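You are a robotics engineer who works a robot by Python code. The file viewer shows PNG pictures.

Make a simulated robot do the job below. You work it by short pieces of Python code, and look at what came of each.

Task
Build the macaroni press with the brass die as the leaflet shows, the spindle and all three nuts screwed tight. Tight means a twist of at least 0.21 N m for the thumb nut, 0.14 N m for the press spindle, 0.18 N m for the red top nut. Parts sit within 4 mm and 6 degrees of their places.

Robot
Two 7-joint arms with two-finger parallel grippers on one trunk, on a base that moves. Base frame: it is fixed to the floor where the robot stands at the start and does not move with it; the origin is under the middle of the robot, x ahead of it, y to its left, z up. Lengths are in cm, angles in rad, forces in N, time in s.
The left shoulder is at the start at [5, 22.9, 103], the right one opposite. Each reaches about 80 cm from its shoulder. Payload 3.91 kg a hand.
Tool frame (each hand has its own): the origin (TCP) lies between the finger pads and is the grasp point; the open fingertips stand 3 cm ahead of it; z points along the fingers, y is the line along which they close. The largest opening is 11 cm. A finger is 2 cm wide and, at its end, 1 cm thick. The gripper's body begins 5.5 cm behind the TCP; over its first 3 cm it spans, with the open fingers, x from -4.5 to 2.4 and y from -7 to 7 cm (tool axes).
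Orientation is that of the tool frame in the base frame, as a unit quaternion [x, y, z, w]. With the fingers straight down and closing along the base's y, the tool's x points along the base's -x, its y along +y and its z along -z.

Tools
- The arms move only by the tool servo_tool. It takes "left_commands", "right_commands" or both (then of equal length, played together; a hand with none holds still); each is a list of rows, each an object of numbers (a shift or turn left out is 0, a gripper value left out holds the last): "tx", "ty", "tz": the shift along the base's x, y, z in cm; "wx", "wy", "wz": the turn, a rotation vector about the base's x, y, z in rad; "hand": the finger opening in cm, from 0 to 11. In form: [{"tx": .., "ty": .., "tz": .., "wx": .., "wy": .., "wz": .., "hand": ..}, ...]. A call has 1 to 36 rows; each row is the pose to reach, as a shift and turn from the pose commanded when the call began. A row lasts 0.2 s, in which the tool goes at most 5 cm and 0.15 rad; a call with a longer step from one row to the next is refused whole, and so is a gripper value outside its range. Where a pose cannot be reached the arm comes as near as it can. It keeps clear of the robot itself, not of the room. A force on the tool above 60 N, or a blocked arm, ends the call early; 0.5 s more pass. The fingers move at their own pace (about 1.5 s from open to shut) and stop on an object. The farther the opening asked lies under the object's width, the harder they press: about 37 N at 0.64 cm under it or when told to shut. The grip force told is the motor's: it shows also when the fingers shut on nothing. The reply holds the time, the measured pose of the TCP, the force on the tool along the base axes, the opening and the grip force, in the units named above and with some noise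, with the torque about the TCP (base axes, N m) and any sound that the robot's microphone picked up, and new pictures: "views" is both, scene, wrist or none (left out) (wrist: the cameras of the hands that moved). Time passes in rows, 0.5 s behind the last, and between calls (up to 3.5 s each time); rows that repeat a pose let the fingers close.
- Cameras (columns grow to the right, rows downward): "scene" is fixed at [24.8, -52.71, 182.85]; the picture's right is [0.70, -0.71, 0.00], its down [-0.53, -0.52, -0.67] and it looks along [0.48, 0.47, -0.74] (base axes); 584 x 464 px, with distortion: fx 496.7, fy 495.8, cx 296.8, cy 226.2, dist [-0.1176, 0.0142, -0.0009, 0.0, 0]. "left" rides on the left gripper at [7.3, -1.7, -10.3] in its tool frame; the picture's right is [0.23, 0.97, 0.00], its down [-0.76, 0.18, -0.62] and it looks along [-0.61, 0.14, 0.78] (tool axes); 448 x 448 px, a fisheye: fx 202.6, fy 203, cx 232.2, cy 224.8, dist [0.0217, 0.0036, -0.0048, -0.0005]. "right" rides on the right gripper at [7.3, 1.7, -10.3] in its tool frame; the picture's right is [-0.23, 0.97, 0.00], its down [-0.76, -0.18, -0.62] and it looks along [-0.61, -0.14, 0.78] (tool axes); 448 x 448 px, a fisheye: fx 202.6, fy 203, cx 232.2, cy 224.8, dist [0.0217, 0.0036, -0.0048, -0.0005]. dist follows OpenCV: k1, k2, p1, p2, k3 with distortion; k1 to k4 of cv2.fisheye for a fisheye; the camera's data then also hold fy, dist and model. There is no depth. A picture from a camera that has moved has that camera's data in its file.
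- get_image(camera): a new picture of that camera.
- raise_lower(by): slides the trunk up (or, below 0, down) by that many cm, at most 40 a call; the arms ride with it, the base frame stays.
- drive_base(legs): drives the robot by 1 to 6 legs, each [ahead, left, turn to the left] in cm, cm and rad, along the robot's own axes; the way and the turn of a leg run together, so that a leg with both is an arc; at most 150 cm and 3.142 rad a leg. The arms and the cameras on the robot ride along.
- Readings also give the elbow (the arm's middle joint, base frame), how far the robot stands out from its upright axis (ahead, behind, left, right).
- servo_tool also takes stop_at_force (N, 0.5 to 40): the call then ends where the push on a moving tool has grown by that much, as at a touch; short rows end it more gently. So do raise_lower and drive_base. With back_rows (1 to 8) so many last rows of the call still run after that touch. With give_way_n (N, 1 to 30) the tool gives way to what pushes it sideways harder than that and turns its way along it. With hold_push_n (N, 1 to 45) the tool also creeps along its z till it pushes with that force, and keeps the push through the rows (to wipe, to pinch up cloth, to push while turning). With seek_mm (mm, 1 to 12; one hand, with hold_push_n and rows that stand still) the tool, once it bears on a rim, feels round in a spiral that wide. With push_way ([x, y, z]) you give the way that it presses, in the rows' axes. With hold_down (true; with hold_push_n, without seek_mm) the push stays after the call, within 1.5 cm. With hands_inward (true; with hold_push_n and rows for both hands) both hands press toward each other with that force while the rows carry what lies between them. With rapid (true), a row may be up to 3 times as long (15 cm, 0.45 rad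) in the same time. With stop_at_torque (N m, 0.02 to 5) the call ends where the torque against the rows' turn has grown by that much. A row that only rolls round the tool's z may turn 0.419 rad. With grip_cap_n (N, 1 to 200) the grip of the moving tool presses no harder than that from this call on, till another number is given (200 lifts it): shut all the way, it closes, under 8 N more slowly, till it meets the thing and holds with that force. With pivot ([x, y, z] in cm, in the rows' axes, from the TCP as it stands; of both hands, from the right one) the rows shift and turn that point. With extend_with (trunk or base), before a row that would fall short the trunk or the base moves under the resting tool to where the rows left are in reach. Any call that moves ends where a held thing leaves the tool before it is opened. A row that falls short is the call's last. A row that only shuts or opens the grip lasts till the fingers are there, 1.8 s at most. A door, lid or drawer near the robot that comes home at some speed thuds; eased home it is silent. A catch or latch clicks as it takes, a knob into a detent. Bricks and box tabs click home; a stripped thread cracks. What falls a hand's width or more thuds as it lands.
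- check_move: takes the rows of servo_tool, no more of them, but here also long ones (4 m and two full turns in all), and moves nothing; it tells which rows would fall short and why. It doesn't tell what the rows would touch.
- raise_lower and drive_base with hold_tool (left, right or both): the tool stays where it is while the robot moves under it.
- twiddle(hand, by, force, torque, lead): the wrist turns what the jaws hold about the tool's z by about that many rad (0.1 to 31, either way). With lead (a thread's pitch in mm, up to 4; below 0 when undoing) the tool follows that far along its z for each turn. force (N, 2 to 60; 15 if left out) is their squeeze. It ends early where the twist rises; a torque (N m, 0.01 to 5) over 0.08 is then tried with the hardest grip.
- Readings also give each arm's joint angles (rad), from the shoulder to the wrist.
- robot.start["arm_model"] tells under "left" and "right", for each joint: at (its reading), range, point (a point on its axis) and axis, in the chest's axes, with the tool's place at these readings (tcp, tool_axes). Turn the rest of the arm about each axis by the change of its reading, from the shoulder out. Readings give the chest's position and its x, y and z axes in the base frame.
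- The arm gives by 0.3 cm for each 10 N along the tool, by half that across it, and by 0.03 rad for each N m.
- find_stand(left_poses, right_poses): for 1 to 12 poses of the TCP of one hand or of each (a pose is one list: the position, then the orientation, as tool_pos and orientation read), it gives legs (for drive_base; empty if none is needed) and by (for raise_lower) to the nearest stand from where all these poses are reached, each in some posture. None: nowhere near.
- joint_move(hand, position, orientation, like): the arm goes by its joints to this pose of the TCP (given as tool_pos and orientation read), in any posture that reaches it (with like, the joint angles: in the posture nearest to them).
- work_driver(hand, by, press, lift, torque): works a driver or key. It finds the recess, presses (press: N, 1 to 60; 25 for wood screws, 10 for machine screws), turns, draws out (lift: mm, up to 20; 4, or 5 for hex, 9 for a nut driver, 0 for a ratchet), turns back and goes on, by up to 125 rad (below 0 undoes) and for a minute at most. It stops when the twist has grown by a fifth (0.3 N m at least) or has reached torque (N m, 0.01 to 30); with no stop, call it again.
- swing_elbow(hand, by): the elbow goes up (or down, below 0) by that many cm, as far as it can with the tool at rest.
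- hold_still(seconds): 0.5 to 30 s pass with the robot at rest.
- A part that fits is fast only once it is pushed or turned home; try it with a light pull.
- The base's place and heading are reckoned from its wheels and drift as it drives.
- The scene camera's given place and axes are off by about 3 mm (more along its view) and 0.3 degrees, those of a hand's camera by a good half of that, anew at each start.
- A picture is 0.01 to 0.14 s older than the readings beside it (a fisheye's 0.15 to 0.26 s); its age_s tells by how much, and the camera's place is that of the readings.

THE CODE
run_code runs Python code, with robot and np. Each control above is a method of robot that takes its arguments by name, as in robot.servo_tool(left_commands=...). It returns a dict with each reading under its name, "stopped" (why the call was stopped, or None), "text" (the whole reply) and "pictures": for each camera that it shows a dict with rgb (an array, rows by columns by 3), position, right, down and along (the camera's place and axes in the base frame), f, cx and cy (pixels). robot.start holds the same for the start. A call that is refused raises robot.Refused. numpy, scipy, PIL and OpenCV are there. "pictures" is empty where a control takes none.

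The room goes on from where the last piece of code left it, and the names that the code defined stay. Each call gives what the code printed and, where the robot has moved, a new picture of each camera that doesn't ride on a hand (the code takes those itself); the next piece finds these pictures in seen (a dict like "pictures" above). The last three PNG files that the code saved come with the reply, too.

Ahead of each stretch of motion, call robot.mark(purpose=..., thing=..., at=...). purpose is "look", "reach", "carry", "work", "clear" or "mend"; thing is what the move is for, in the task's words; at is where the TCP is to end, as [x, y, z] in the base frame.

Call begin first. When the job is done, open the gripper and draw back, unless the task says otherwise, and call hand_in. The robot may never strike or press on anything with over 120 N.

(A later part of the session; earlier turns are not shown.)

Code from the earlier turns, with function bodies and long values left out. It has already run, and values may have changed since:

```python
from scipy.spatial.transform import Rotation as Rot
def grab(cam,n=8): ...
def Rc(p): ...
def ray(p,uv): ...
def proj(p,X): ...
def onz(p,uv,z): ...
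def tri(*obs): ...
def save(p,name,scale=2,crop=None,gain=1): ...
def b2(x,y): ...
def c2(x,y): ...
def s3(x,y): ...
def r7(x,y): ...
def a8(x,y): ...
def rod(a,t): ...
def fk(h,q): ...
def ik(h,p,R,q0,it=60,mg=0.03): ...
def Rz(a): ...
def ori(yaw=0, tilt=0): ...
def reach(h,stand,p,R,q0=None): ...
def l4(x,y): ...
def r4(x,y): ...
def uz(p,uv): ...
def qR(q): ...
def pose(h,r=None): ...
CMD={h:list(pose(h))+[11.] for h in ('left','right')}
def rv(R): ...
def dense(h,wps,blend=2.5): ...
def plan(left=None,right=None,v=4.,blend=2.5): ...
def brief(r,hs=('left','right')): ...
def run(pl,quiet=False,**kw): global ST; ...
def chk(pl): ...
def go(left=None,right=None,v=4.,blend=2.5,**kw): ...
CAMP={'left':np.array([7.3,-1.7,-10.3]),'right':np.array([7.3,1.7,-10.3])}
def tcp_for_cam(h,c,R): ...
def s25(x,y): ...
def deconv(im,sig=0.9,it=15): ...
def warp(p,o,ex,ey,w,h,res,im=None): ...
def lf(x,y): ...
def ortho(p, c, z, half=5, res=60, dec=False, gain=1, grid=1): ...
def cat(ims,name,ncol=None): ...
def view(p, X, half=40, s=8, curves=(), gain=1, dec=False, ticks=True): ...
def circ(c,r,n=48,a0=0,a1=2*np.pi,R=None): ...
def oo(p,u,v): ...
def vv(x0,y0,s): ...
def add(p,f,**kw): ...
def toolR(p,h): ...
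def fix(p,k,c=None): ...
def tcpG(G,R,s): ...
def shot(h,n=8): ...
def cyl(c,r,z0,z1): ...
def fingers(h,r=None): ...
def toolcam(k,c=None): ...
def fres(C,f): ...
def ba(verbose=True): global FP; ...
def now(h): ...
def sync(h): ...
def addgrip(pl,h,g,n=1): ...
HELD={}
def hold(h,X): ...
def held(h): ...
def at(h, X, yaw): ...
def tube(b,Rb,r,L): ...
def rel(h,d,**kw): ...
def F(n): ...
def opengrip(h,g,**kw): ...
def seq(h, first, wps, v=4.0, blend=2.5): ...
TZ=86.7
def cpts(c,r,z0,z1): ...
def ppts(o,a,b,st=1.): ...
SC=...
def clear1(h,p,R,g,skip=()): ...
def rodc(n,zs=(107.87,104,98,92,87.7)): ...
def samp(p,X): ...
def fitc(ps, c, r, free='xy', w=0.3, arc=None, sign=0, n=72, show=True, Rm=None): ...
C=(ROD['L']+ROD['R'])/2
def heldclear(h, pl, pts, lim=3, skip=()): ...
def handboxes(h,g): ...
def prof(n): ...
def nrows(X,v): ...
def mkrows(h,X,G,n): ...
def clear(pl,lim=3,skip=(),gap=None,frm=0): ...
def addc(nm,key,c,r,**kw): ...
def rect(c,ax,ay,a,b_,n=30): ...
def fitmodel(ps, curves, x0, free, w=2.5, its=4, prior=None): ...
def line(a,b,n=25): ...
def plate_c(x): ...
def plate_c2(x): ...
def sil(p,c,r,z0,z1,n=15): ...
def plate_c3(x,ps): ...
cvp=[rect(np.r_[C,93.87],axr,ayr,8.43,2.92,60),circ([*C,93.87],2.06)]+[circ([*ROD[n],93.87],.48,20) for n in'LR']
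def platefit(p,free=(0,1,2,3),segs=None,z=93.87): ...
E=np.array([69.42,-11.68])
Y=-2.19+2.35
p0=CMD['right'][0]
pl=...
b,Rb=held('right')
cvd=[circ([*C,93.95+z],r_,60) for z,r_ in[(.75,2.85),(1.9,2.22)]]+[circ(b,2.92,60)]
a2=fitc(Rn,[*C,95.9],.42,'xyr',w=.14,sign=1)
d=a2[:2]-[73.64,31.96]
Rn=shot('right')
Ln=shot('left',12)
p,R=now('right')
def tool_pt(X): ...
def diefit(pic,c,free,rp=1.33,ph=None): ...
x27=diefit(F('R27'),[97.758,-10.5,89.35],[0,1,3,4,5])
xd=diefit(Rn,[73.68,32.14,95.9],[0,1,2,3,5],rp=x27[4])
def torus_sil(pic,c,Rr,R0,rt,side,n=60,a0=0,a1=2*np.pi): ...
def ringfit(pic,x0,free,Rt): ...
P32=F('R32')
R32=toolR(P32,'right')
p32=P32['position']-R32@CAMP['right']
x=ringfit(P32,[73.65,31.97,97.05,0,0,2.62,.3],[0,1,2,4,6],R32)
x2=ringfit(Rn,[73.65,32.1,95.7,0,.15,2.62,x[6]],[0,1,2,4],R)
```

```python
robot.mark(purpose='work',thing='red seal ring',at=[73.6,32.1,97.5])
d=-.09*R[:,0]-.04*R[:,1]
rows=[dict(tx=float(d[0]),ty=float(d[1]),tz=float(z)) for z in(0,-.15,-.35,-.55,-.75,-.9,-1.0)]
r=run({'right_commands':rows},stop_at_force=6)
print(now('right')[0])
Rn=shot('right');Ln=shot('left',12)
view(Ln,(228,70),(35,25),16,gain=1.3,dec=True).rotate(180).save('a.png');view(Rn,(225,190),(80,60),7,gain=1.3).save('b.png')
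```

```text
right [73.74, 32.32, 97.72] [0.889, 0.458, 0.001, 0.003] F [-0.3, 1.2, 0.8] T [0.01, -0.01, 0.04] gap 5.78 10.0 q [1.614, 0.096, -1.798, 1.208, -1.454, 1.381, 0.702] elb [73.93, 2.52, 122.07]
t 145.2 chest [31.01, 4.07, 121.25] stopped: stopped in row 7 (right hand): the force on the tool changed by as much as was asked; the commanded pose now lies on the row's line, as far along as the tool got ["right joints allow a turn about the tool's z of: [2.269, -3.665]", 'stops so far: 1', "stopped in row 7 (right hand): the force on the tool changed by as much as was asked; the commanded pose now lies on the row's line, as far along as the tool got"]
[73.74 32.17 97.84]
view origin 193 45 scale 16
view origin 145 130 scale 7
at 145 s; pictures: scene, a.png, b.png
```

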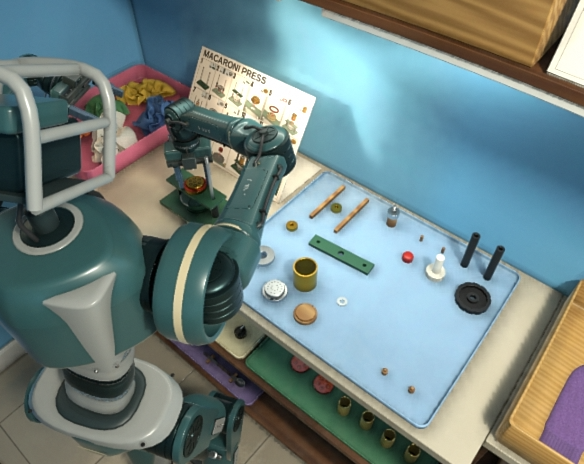

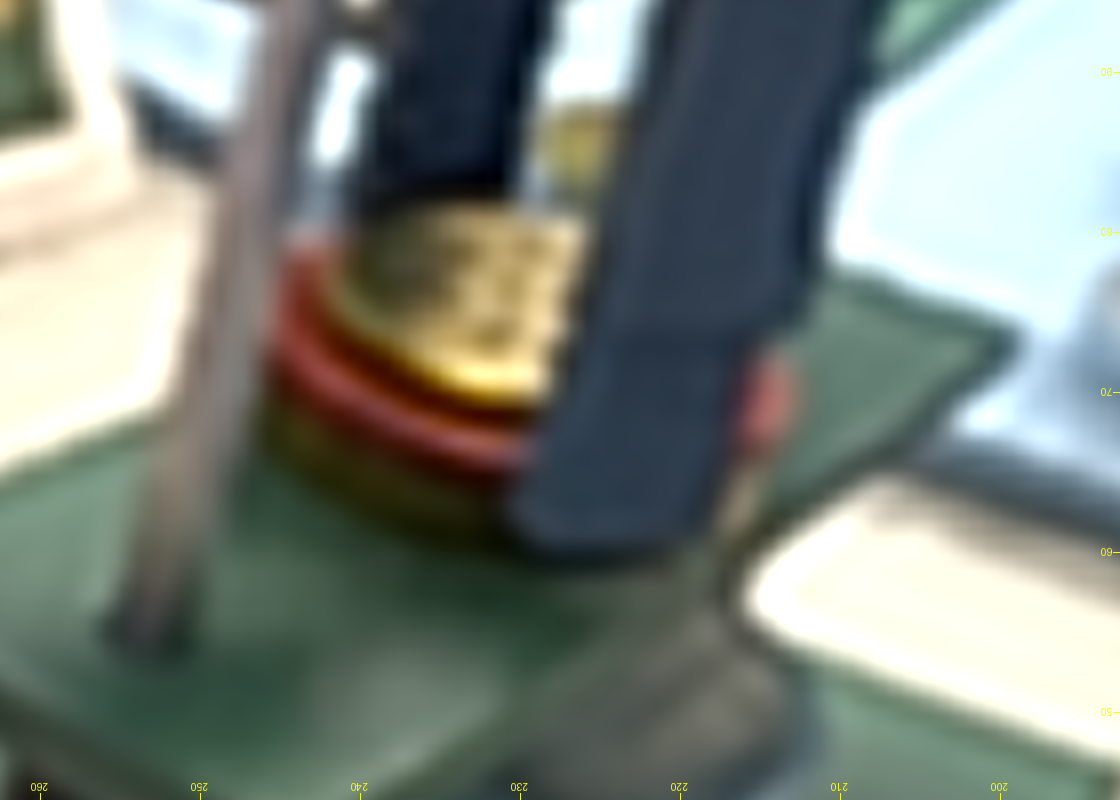

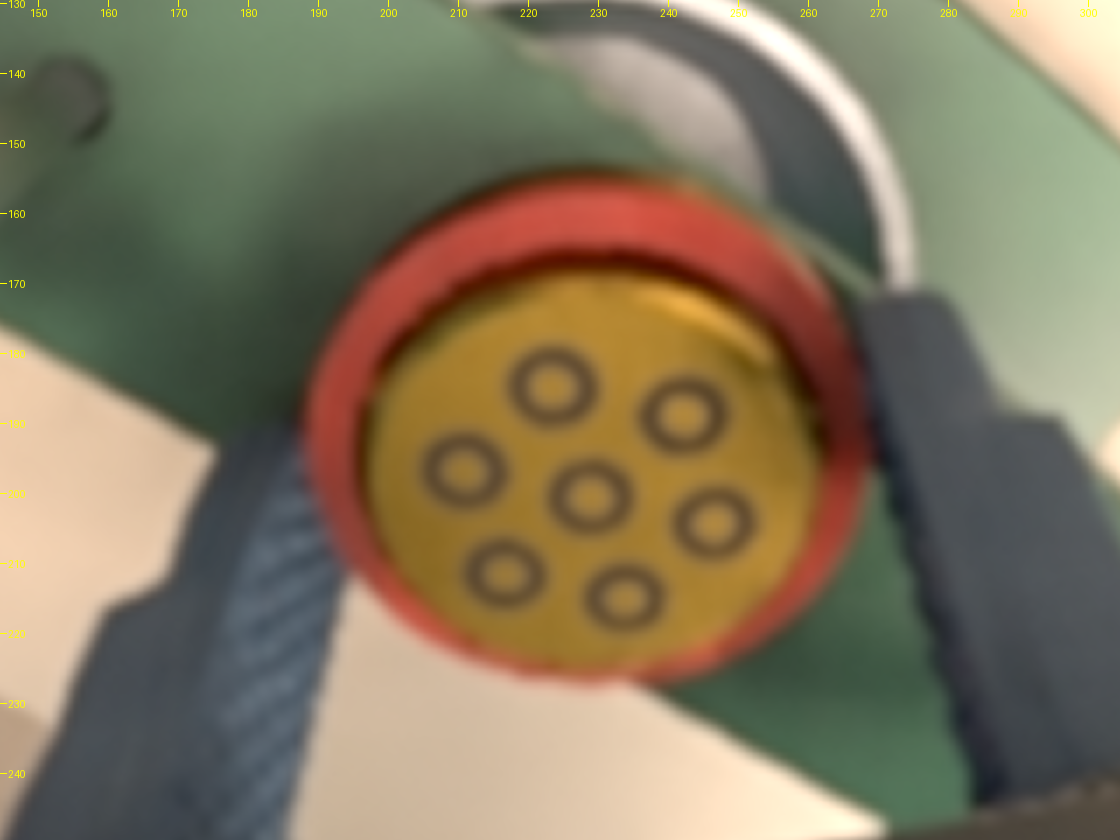

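```python
p=CMD['right'][0].copy();RB=ori(-2.3);B=np.array([75.9,-5.5])
pl=seq('right',7.2,[(p+[0,0,17.5],None),([77,14,113],ori(-2.25)),([*B,105],RB),([*B,98.5],RB,7.6)],v=4.5,blend=2)
m=clear(pl,3,frm=1);chk(pl)
robot.mark(purpose='reach',thing='barrel',at=[75.9,-5.5,93.4])
r=run(pl)
Rn=shot('right');Ln=shot('left',12);print(Rn['name'],Ln['name'],now('right')[0]-CMD['right'][0])
view(Ln,(230,68),(35,25),16,[circ([*C,95.1],2.95,60)],gain=1.3,dec=True).rotate(180).save('a.png')
a=fitc(Rn,[*B,92.87],2.75,'xyr',w=.2,arc=[(60,300)]);a2=fitc(Rn,[*B,92.87],2.35,'xyr',w=.2,sign=1);a3=fitc(Rn,[*B,TZ],2.75,'xyr',w=.2,arc=[(-65,65)])
view(Rn,(224,160),(120,90),6,[circ(a[:3],a[3]),circ(a2[:3],a2[3]),circ(a3[:3],a3[3])]).save('b.png')
```

```text
right clearances {'diep': (0.7, 'tip-', 2), 'plate': (1.2, 'tip-', 2), 'rodL': (2.0, 'body', 3), 'rodR': (2.0, 'motor', 2), 'barrel': (2.7, 'tip+', 18)}
18 rows: every row is in reach
right [75.94, -5.59, 98.39] [0.912, 0.41, 0.0, -0.003] F [0.2, -0.3, 0.2] T [0.02, 0.0, -0.03] gap 7.68 0.1 q [1.653, 1.408, -1.803, 2.255, -1.653, 1.442, 0.564] elb [69.11, -34.59, 121.28]
t 149.8 chest [31.01, 4.07, 121.22] stopped: None ["right joints allow a turn about the tool's z of: [2.443, -3.491]", 'stops so far: 1']
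R35 L26 [ 0.03 -0.25  0.01]
view origin 195 43 scale 16
circle [76.076, -5.315, 92.87, 2.674] n 46 mad 0.016
circle [75.918, -5.442, 92.87, 2.545] n 67 mad 0.036
circle [75.998, -5.337, 86.7, 2.736] n 25 mad 0.012
view origin 104 70 scale 6
at 150 s; pictures: scene, a.png, b.png
```

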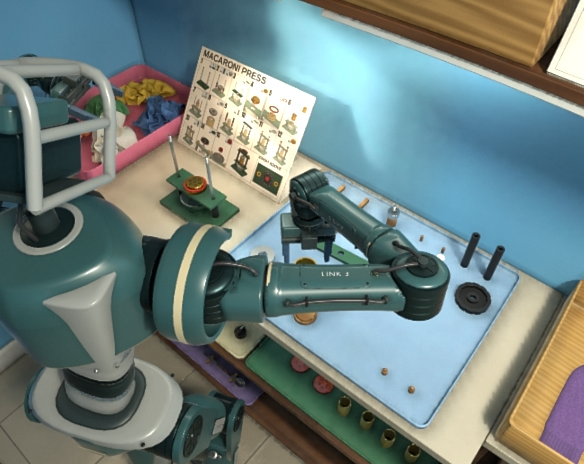

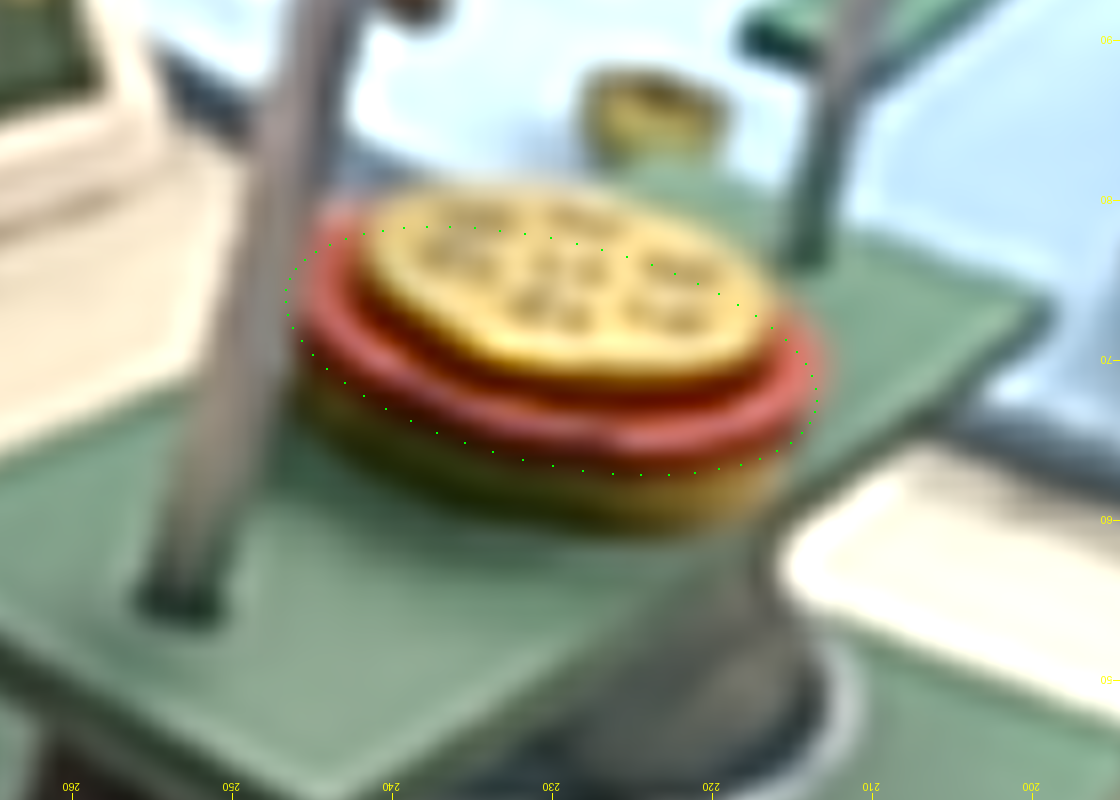

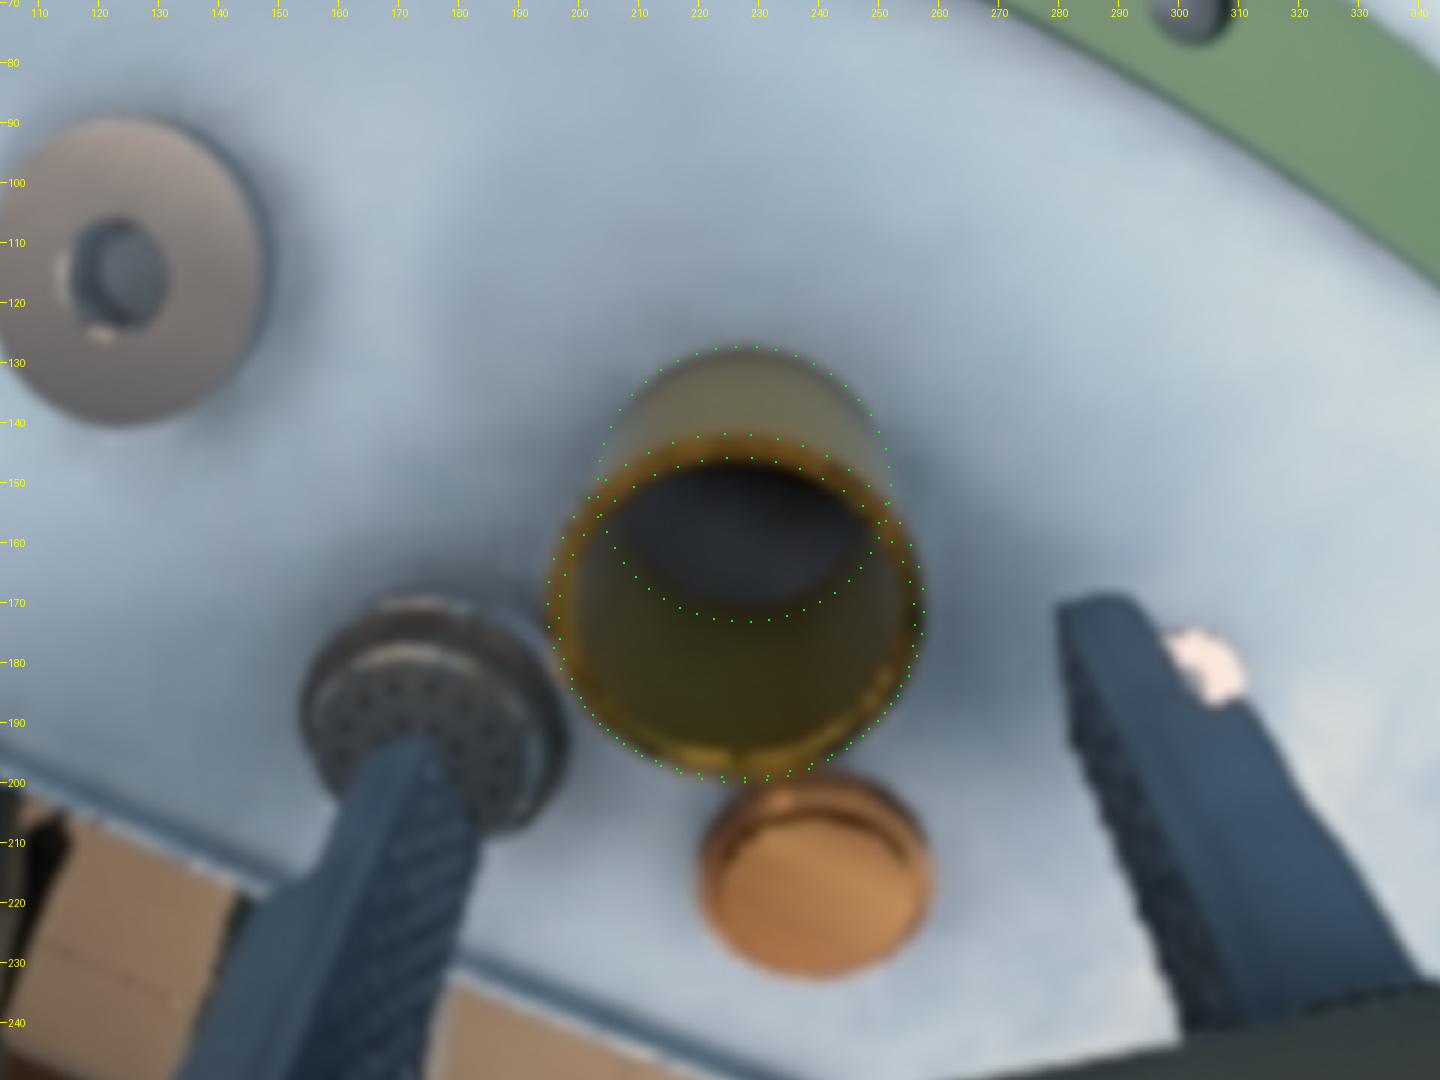

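```python
sync('right');B=np.array([76.01,-5.36])
r=run(addgrip(plan(right=[([*B,92.9],RB,7.0)],v=2),'right',0),grip_cap_n=25)
assert 5.1<r['right_finger_gap']<5.8
Rn=shot('right');pz=now('right')[0];print(pz,CMD['right'][0])
a3=fitc(Rn,[*B,TZ],2.73,'xy',w=.25,arc=[(-60,60)]);a=fitc(Rn,[*B,92.8],2.72,'xyz',w=.25,arc=[(120,240)]);a2=fitc(Rn,[*B,92.8],2.35,'xyr',w=.2,sign=1,arc=[(-70,70)])
view(Rn,(224,190),(90,70),6,[circ(a[:3],a[3]),circ(a2[:3],a2[3]),circ(a3[:3],a3[3])],gain=1.3).save('b.png')
```

```text
right [75.74, -5.21, 92.92] [0.912, 0.41, -0.001, 0.002] F [-0.2, 0.0, -0.2] T [-0.03, -0.05, 0.03] gap 5.54 21.8 q [1.56, 1.342, -1.92, 2.203, -1.792, 1.288, 0.607] elb [70.53, -33.13, 120.71]
t 151.9 chest [30.98, 4.03, 121.52] stopped: None ["right joints allow a turn about the tool's z of: [2.269, -3.491]", 'stops so far: 1']
[75.87 -5.23 93.02] [76.01 -5.36 92.9 ]
circle [75.841, -5.266, 86.7, 2.73] n 24 mad 0.012
circle [75.863, -5.293, 92.923, 2.72] n 24 mad 0.008
circle [76.524, -5.152, 92.8, 2.026] n 23 mad 0.022
view origin 134 120 scale 6
at 152 s; pictures: scene, b.png
```

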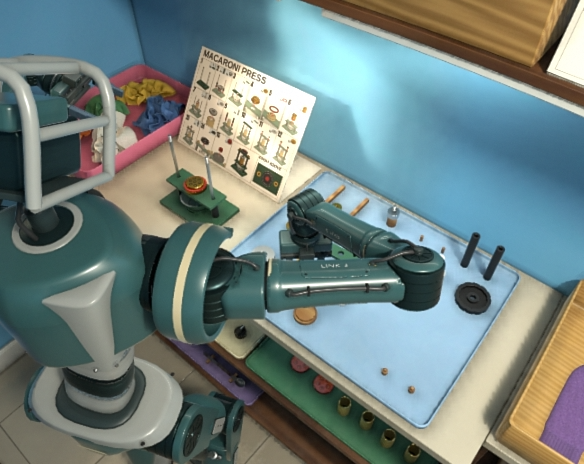

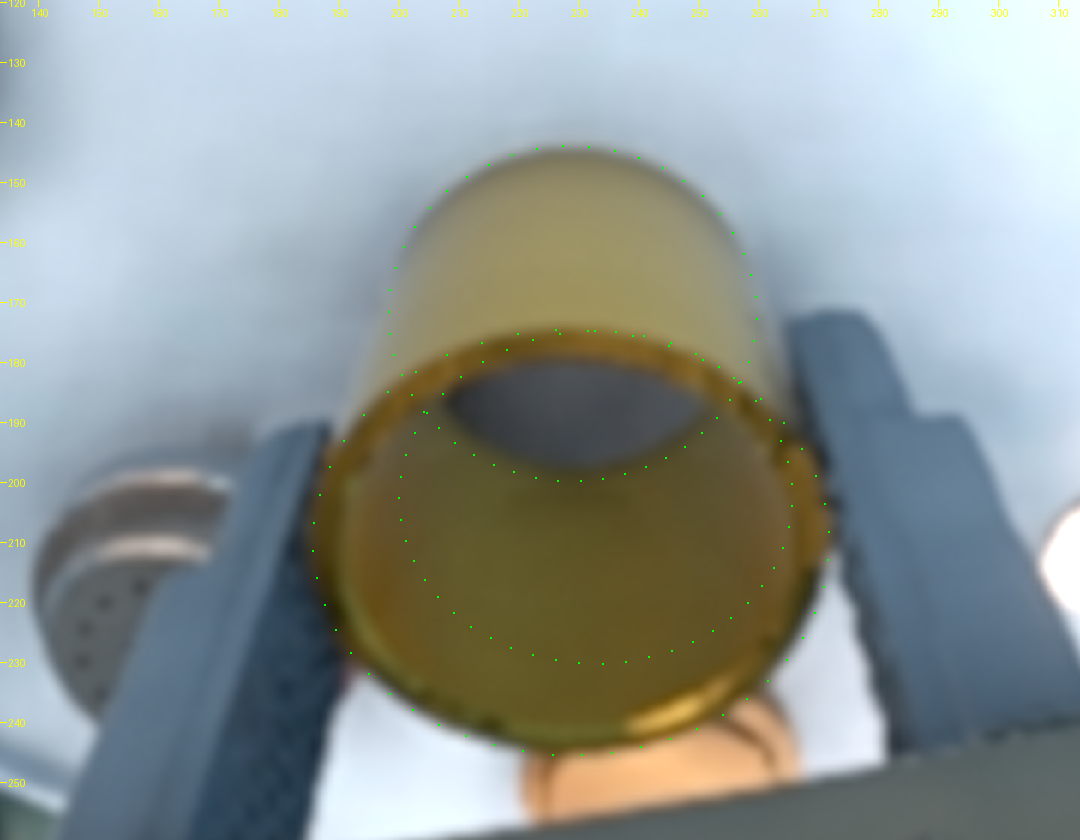

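```python
hold('right',[75.85,-5.27,86.75]);del SC['barrel'];print(HELD['right'][0])
Y=-2.19+2.3;p0=CMD['right'][0];C=np.array([73.6,32.12])
pl=plan(right=[(p0+[0,0,9],None),at('right',[78,8,107],.05),at('right',[75,20,111.5],.1),at('right',[*C,111.5],Y),at('right',[*C,104],Y),at('right',[*C,96.9],Y)],blend=2)
m=clear(pl,3,gap=5.6,frm=1);heldclear('right',pl,cpts([0,0],2.75,0,6.2));chk(pl)
robot.mark(purpose='carry',thing='barrel',at=[73.6,32.1,101.6])
r=run(pl)
Rn=shot('right');Ln=shot('left',12);print(Rn['name'],Ln['name'],now('right')[0]-CMD['right'][0])
b,Rb=held('right');print(b,np.degrees(rv(Rb)))
cvd=[circ([*C,95.15],2.95,60),circ([*C,95.9],2.22,60),circ(b,2.73,60),circ(b+[0,0,6.15],2.73,60)]
view(Ln,(226,88),(35,35),16,cvd,gain=1.3,dec=True).rotate(180).save('a.png')
view(Rn,(228,165),(100,85),7,cvp+cvd,gain=1.3).save('b.png')
xp=platefit(Rn,segs=[((8.43,2.7),(8.43,-2.7)),((8.2,-2.92),(3,-2.92)),((-5,-2.92),(-8.2,-2.92)),((6.5,2.92),(3,2.92)),((-8.43,-2.7),(-8.43,-1.3))])
```

```text
[-0.03  0.01  6.27]
right clearances {'rodR': (2.2, 'motor', 19), 'rodL': (2.3, 'body', 19), 'steel': (2.7, 'tip-', 2)}
held clearances {'table': (0.6, 1), 'steel': (2.1, 2), 'diep': (1.0, 19)}
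19 rows: every row is in reach
right [73.49, 32.46, 103.02] [0.888, 0.46, -0.001, 0.0] F [0.2, -0.1, -2.7] T [-0.02, -0.01, 0.01] gap 5.54 21.7 q [1.7, 0.103, -1.752, 1.218, -1.389, 1.461, 0.695] elb [74.16, 2.49, 125.33]
t 156.2 chest [30.86, 4.03, 121.37] stopped: None ["right joints allow a turn about the tool's z of: [2.269, -3.665]", 'stops so far: 1']
R37 L27 [ 0.08  0.12 -0.1 ]
[73.67 32.24 96.8 ] [0.02 0.08 6.26]
view origin 191 53 scale 16
view origin 128 80 scale 7
fit [(16, 0.0, 0.11), (16, -0.57, 0.57), (16, -0.01, 0.1), (16, 0.01, 0.12), (16, -0.0, 0.05)]
plate [73.708, 32.137, 93.986, 1.673]
at 156 s; pictures: scene, a.png, b.png
```

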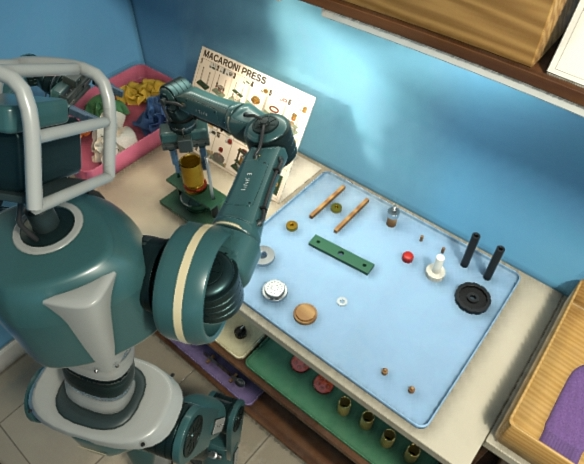

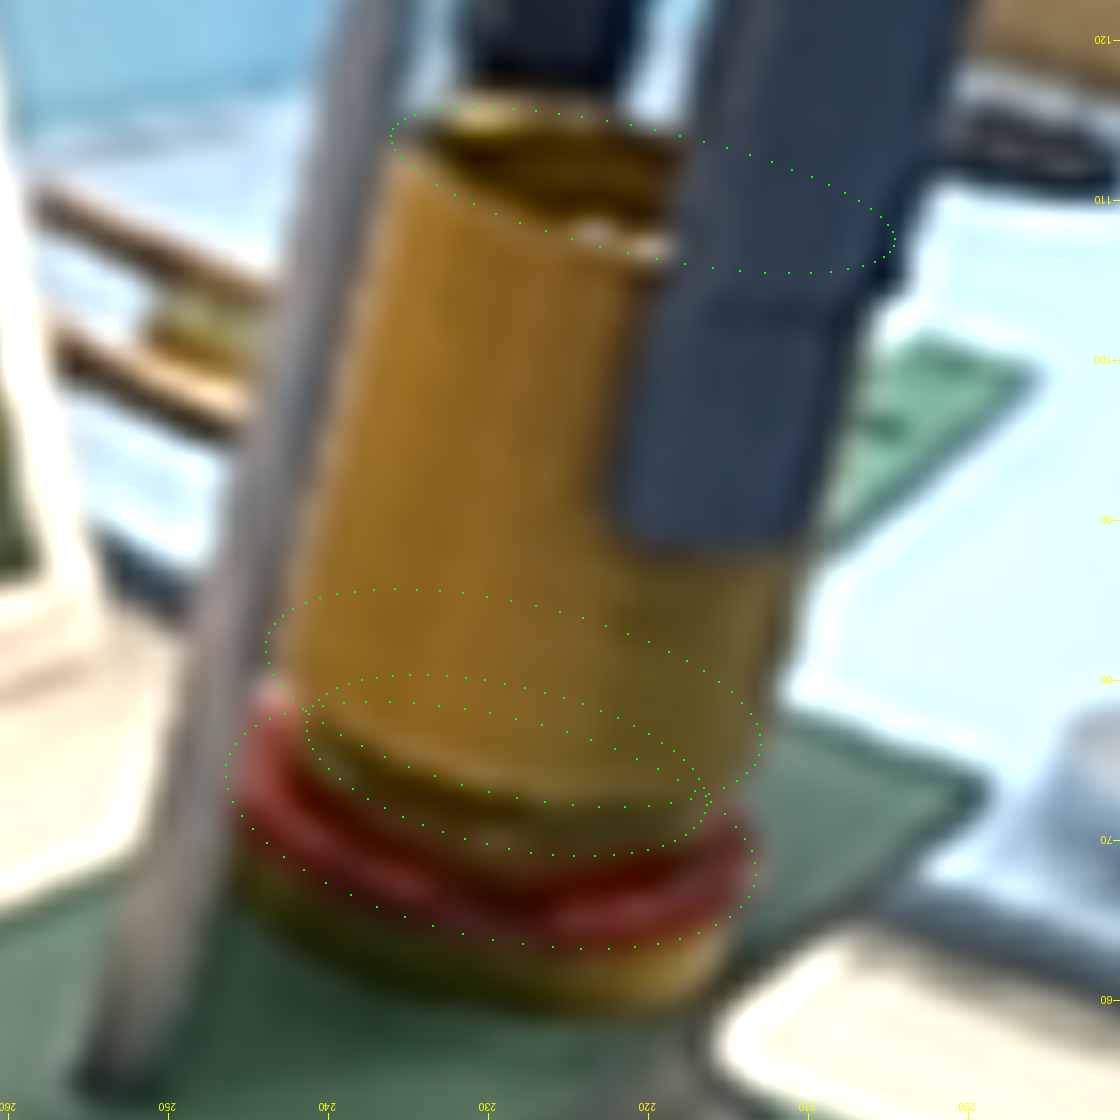

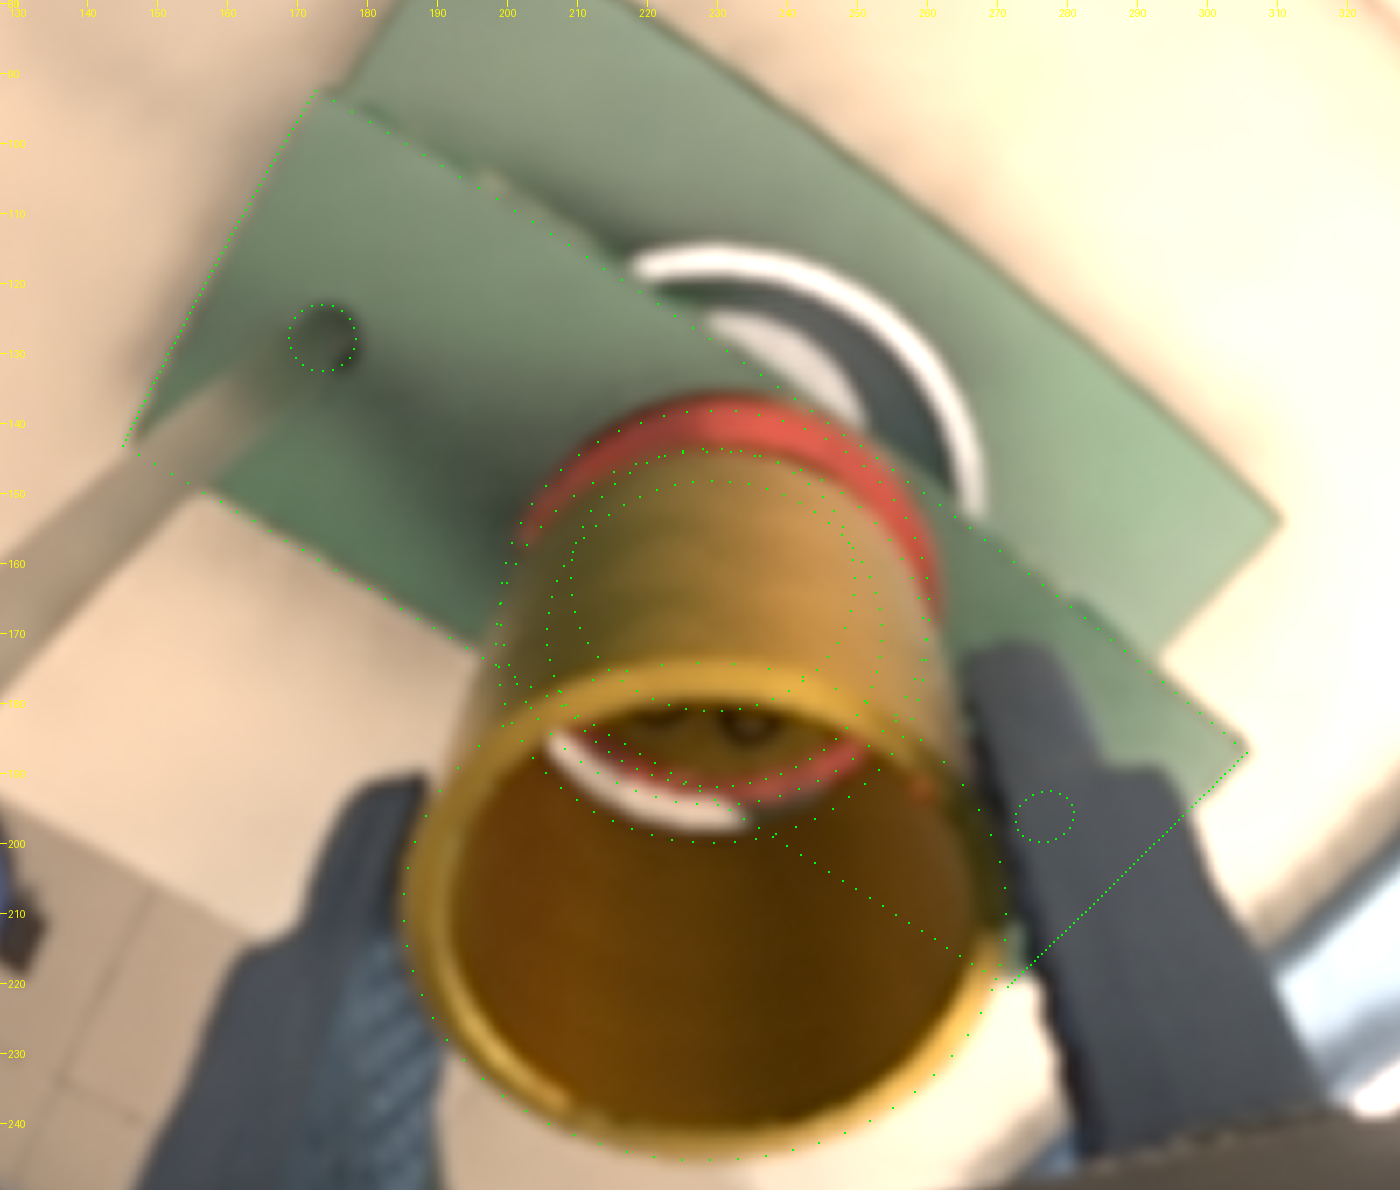

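```python
r=run(plan(right=[rel('right',[.05,-.14,-.4]),rel('right',[.05,-.14,-2.0])],v=.4,blend=0),stop_at_force=8)
print(held('right')[0])
Rn=shot('right');Ln=shot('left',12)
view(Ln,(228,82),(35,35),14,gain=1.3,dec=True).rotate(180).save('a.png');view(Rn,(228,185),(80,70),7,gain=1.3).save('b.png')
```

```text
right [73.62, 32.26, 101.66] [0.888, 0.46, 0.0, 0.0] F [0.2, -0.5, 0.2] T [-0.03, -0.06, -0.01] gap 5.53 22.0 q [1.679, 0.108, -1.766, 1.227, -1.407, 1.438, 0.698] elb [74.18, 2.21, 124.4]
t 158.2 chest [30.84, 4.03, 121.36] stopped: stopped in row 7 (right hand): the force on the tool changed by as much as was asked; the commanded pose now lies on the row's line, as far along as the tool got ["right joints allow a turn about the tool's z of: [2.269, -3.665]", 'stops so far: 1', "stopped in row 7 (right hand): the force on the tool changed by as much as was asked; the commanded pose now lies on the row's line, as far along as the tool got"]
[73.61 32.04 95.28]
view origin 193 47 scale 14
view origin 148 115 scale 7
at 158 s; pictures: scene, a.png, b.png
```

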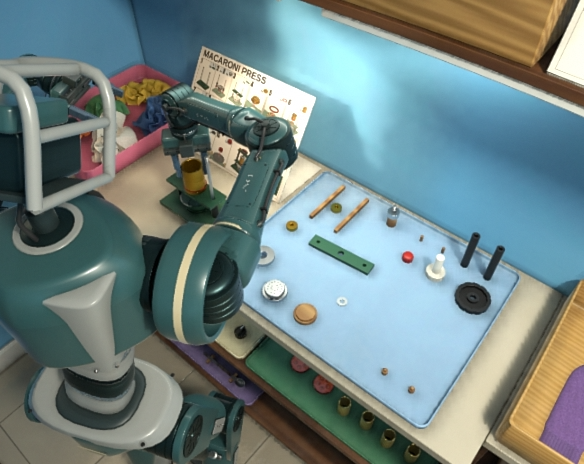

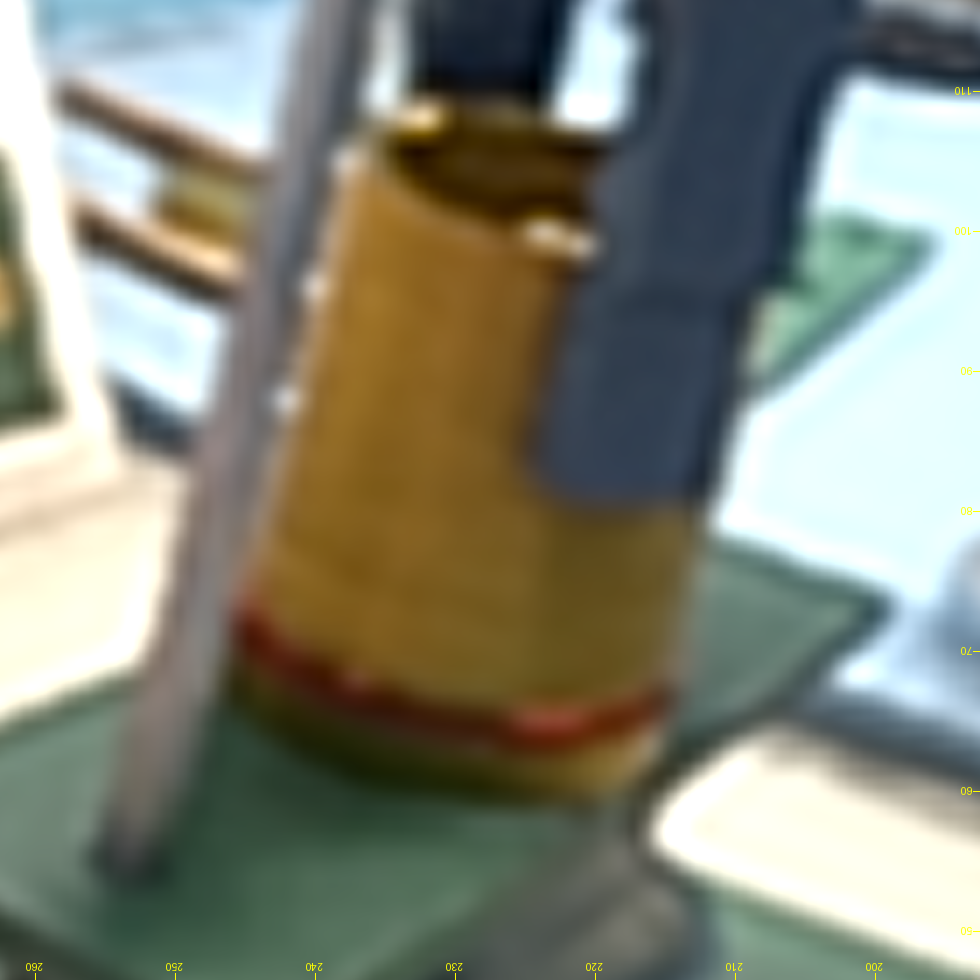

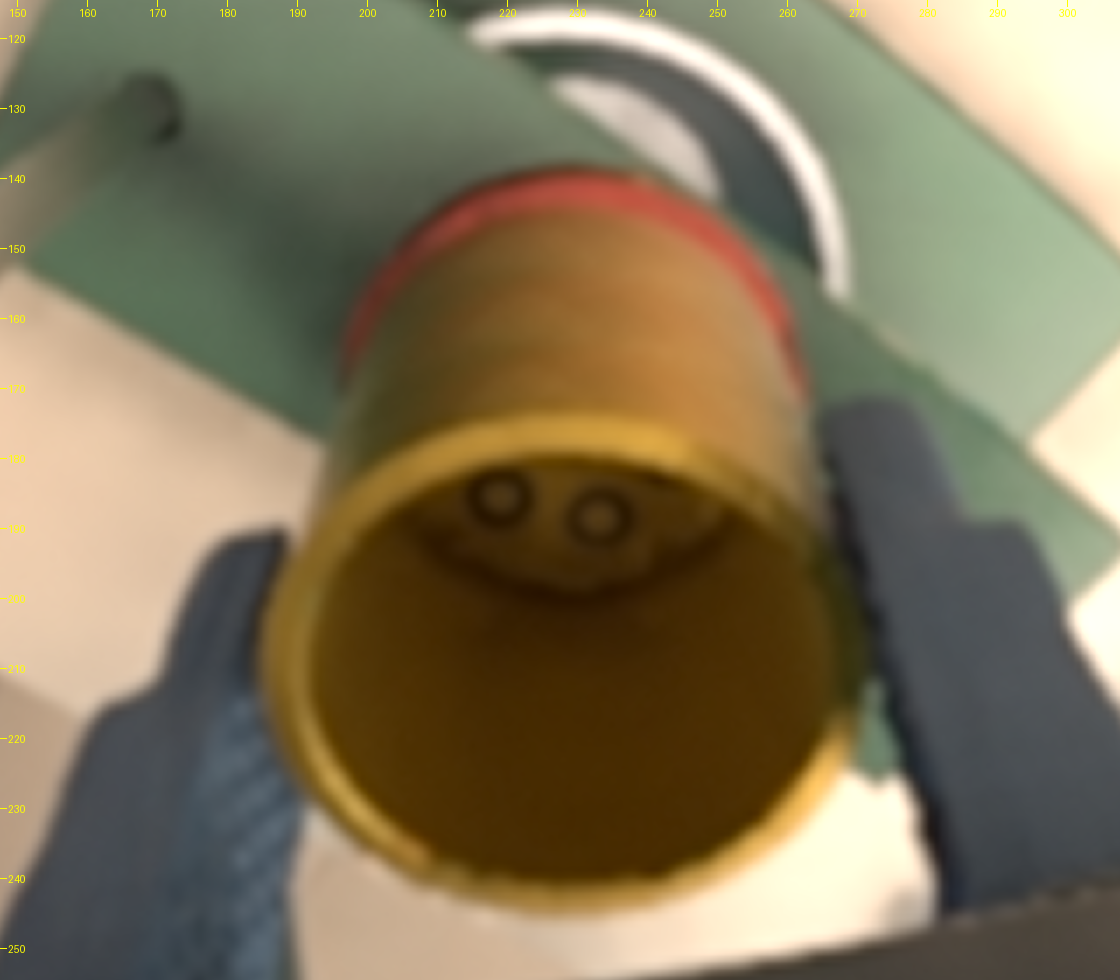

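```python
SC['barrelp']=cpts(C,2.75,95.3,101.45)
p=CMD['right'][0].copy();RQ=ori(-2.7);Q=np.array([99.63,-25.97])
pl=seq('right',7.0,[(p+[0,0,13.5],None),([82,10,114],ori(-2.35)),([*Q,107],RQ,4),([*Q,100],RQ,4)],v=4.5,blend=2)
m=clear(pl,3,frm=1);chk(pl)
robot.mark(purpose='reach',thing='piston',at=[99.6,-26,95.4])
r=run(pl)
Rn=shot('right');print(Rn['name'],now('right')[0]-CMD['right'][0])
a=fitc(Rn,[*Q,93.4],1.0,'xyr',w=.25,arc=[(70,290)]);a2=fitc(Rn,[*Q,88.1],2.25,'xyr',w=.3,arc=[(-110,110)])
view(Rn,(224,160),(120,100),6,[circ(a[:3],a[3]),circ(a2[:3],a2[3])]).save('b.png')
```

```text
right clearances {'barrelp': (0.7, 'tip+', 3), 'rodR': (2.0, 'motor', 2), 'rodL': (2.1, 'body', 2), 'wall': (2.9, 'cam', 20)}
22 rows: every row is in reach
right [99.75, -25.95, 99.9] [0.976, 0.217, -0.001, 0.0] F [0.6, 0.3, -0.5] T [-0.01, -0.02, -0.03] gap 3.96 0.1 q [1.721, 1.335, -1.866, 1.094, -1.471, 1.457, -0.131] elb [70.58, -33.03, 121.99]
t 163.3 chest [30.84, 4.03, 121.34] stopped: None ["right joints allow a turn about the tool's z of: [3.142, -2.793]", 'stops so far: 1']
R39 [ 0.04 -0.16 -0.05]
circle [99.636, -25.917, 93.4, 0.963] n 44 mad 0.017
circle [99.619, -25.905, 88.1, 2.326] n 44 mad 0.018
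view origin 104 60 scale 6
at 163 s; pictures: scene, b.png
```

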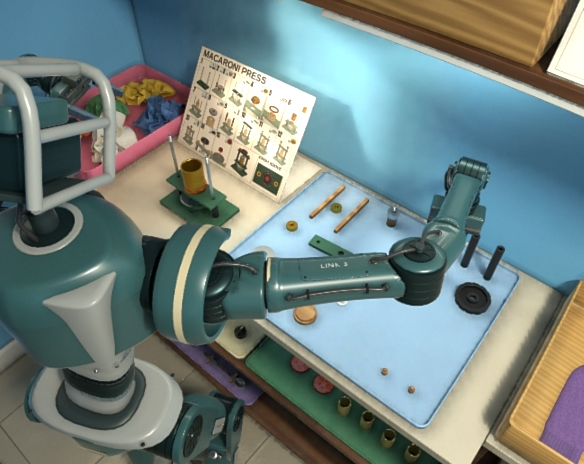

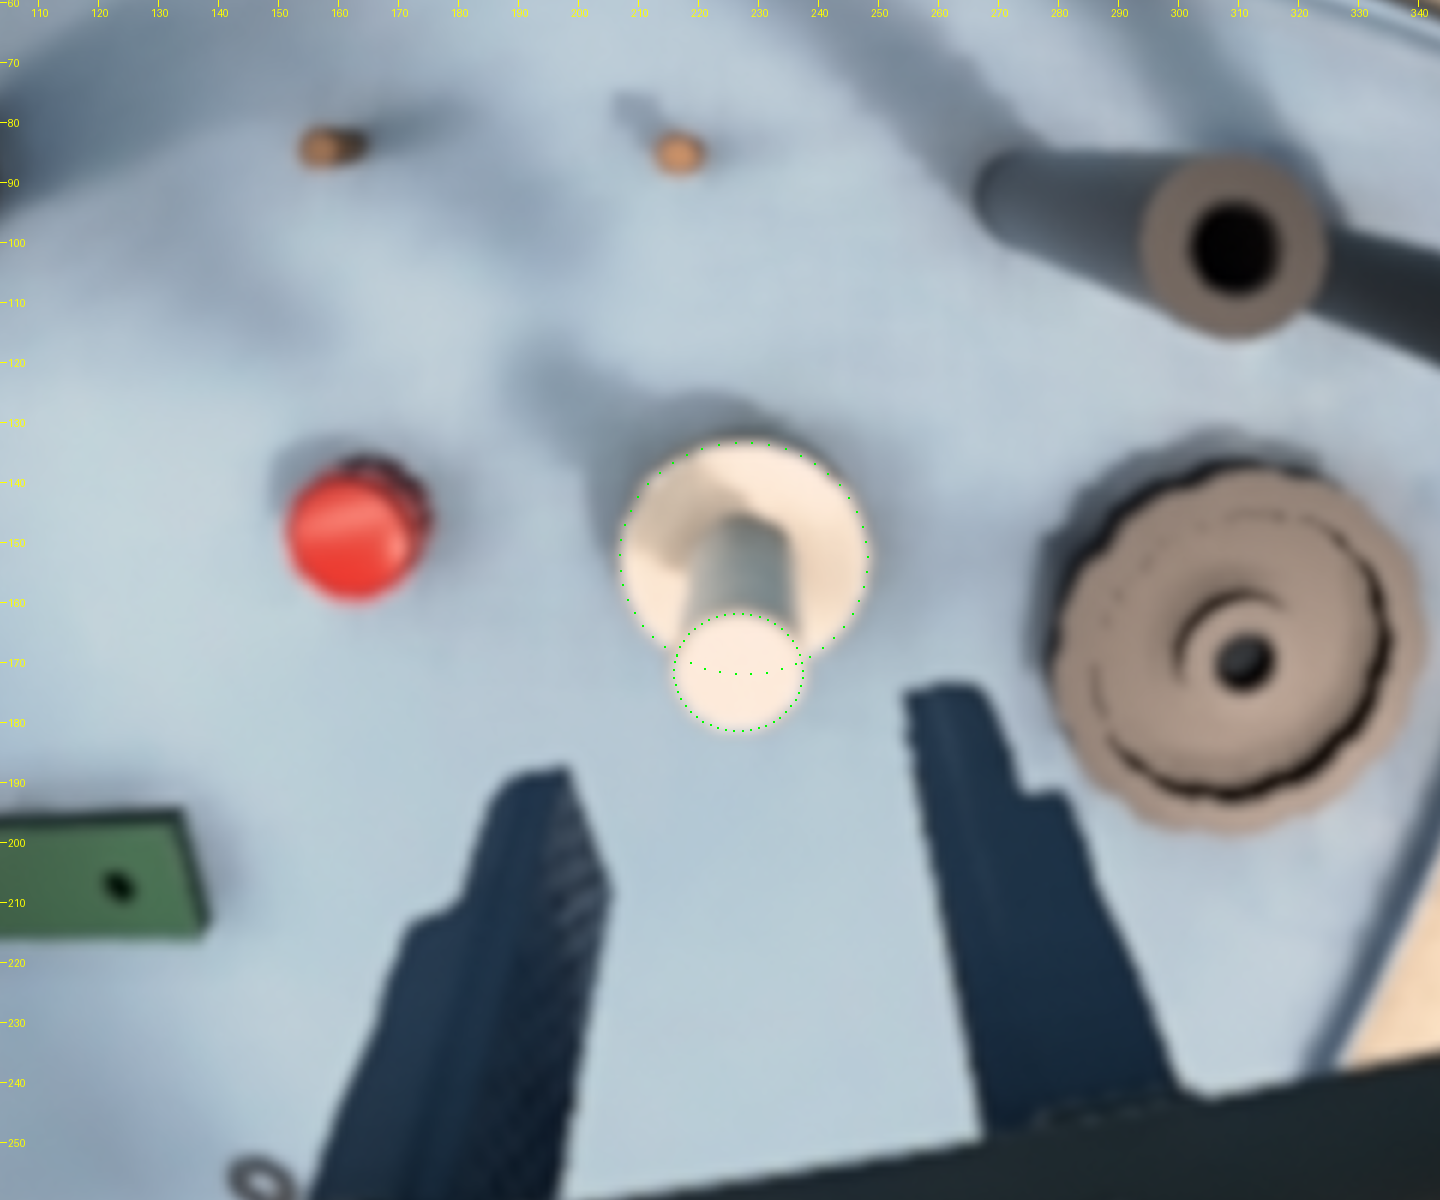

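```python
sync('right');Q=np.array([99.63,-25.91])
r=run(addgrip(plan(right=[([*Q,95.45],RQ,3.2)],v=2),'right',0),grip_cap_n=30)
assert 1.6<r['right_finger_gap']<2.2
Rn=shot('right');pz=now('right')[0];print(pz,CMD['right'][0])
a=fitc(Rn,[*Q,93.4],.96,'xyr',w=.2,arc=[(120,240)]);a2=fitc(Rn,[*Q,88.1],2.32,'xyr',w=.3,arc=[(-100,100)])
view(Rn,(224,180),(70,60),8,[circ(a[:3],a[3]),circ(a2[:3],a2[3])]).save('b.png')
```

```text
right [99.69, -25.8, 95.32] [0.975, 0.221, 0.0, 0.001] F [1.0, 0.3, -0.4] T [0.01, -0.01, -0.04] gap 1.83 28.4 q [1.611, 1.311, -1.883, 1.079, -1.435, 1.335, -0.14] elb [71.07, -32.54, 121.04]
t 165.3 chest [30.85, 4.03, 121.34] stopped: None ["right joints allow a turn about the tool's z of: [3.142, -2.793]", 'stops so far: 1']
[ 99.67 -25.86  95.36] [ 99.63 -25.91  95.45]
circle [99.889, -25.882, 93.4, 1.068] n 23 mad 0.015
circle [99.642, -25.88, 88.1, 2.317] n 40 mad 0.016
view origin 154 120 scale 8
at 165 s; pictures: scene, b.png
```

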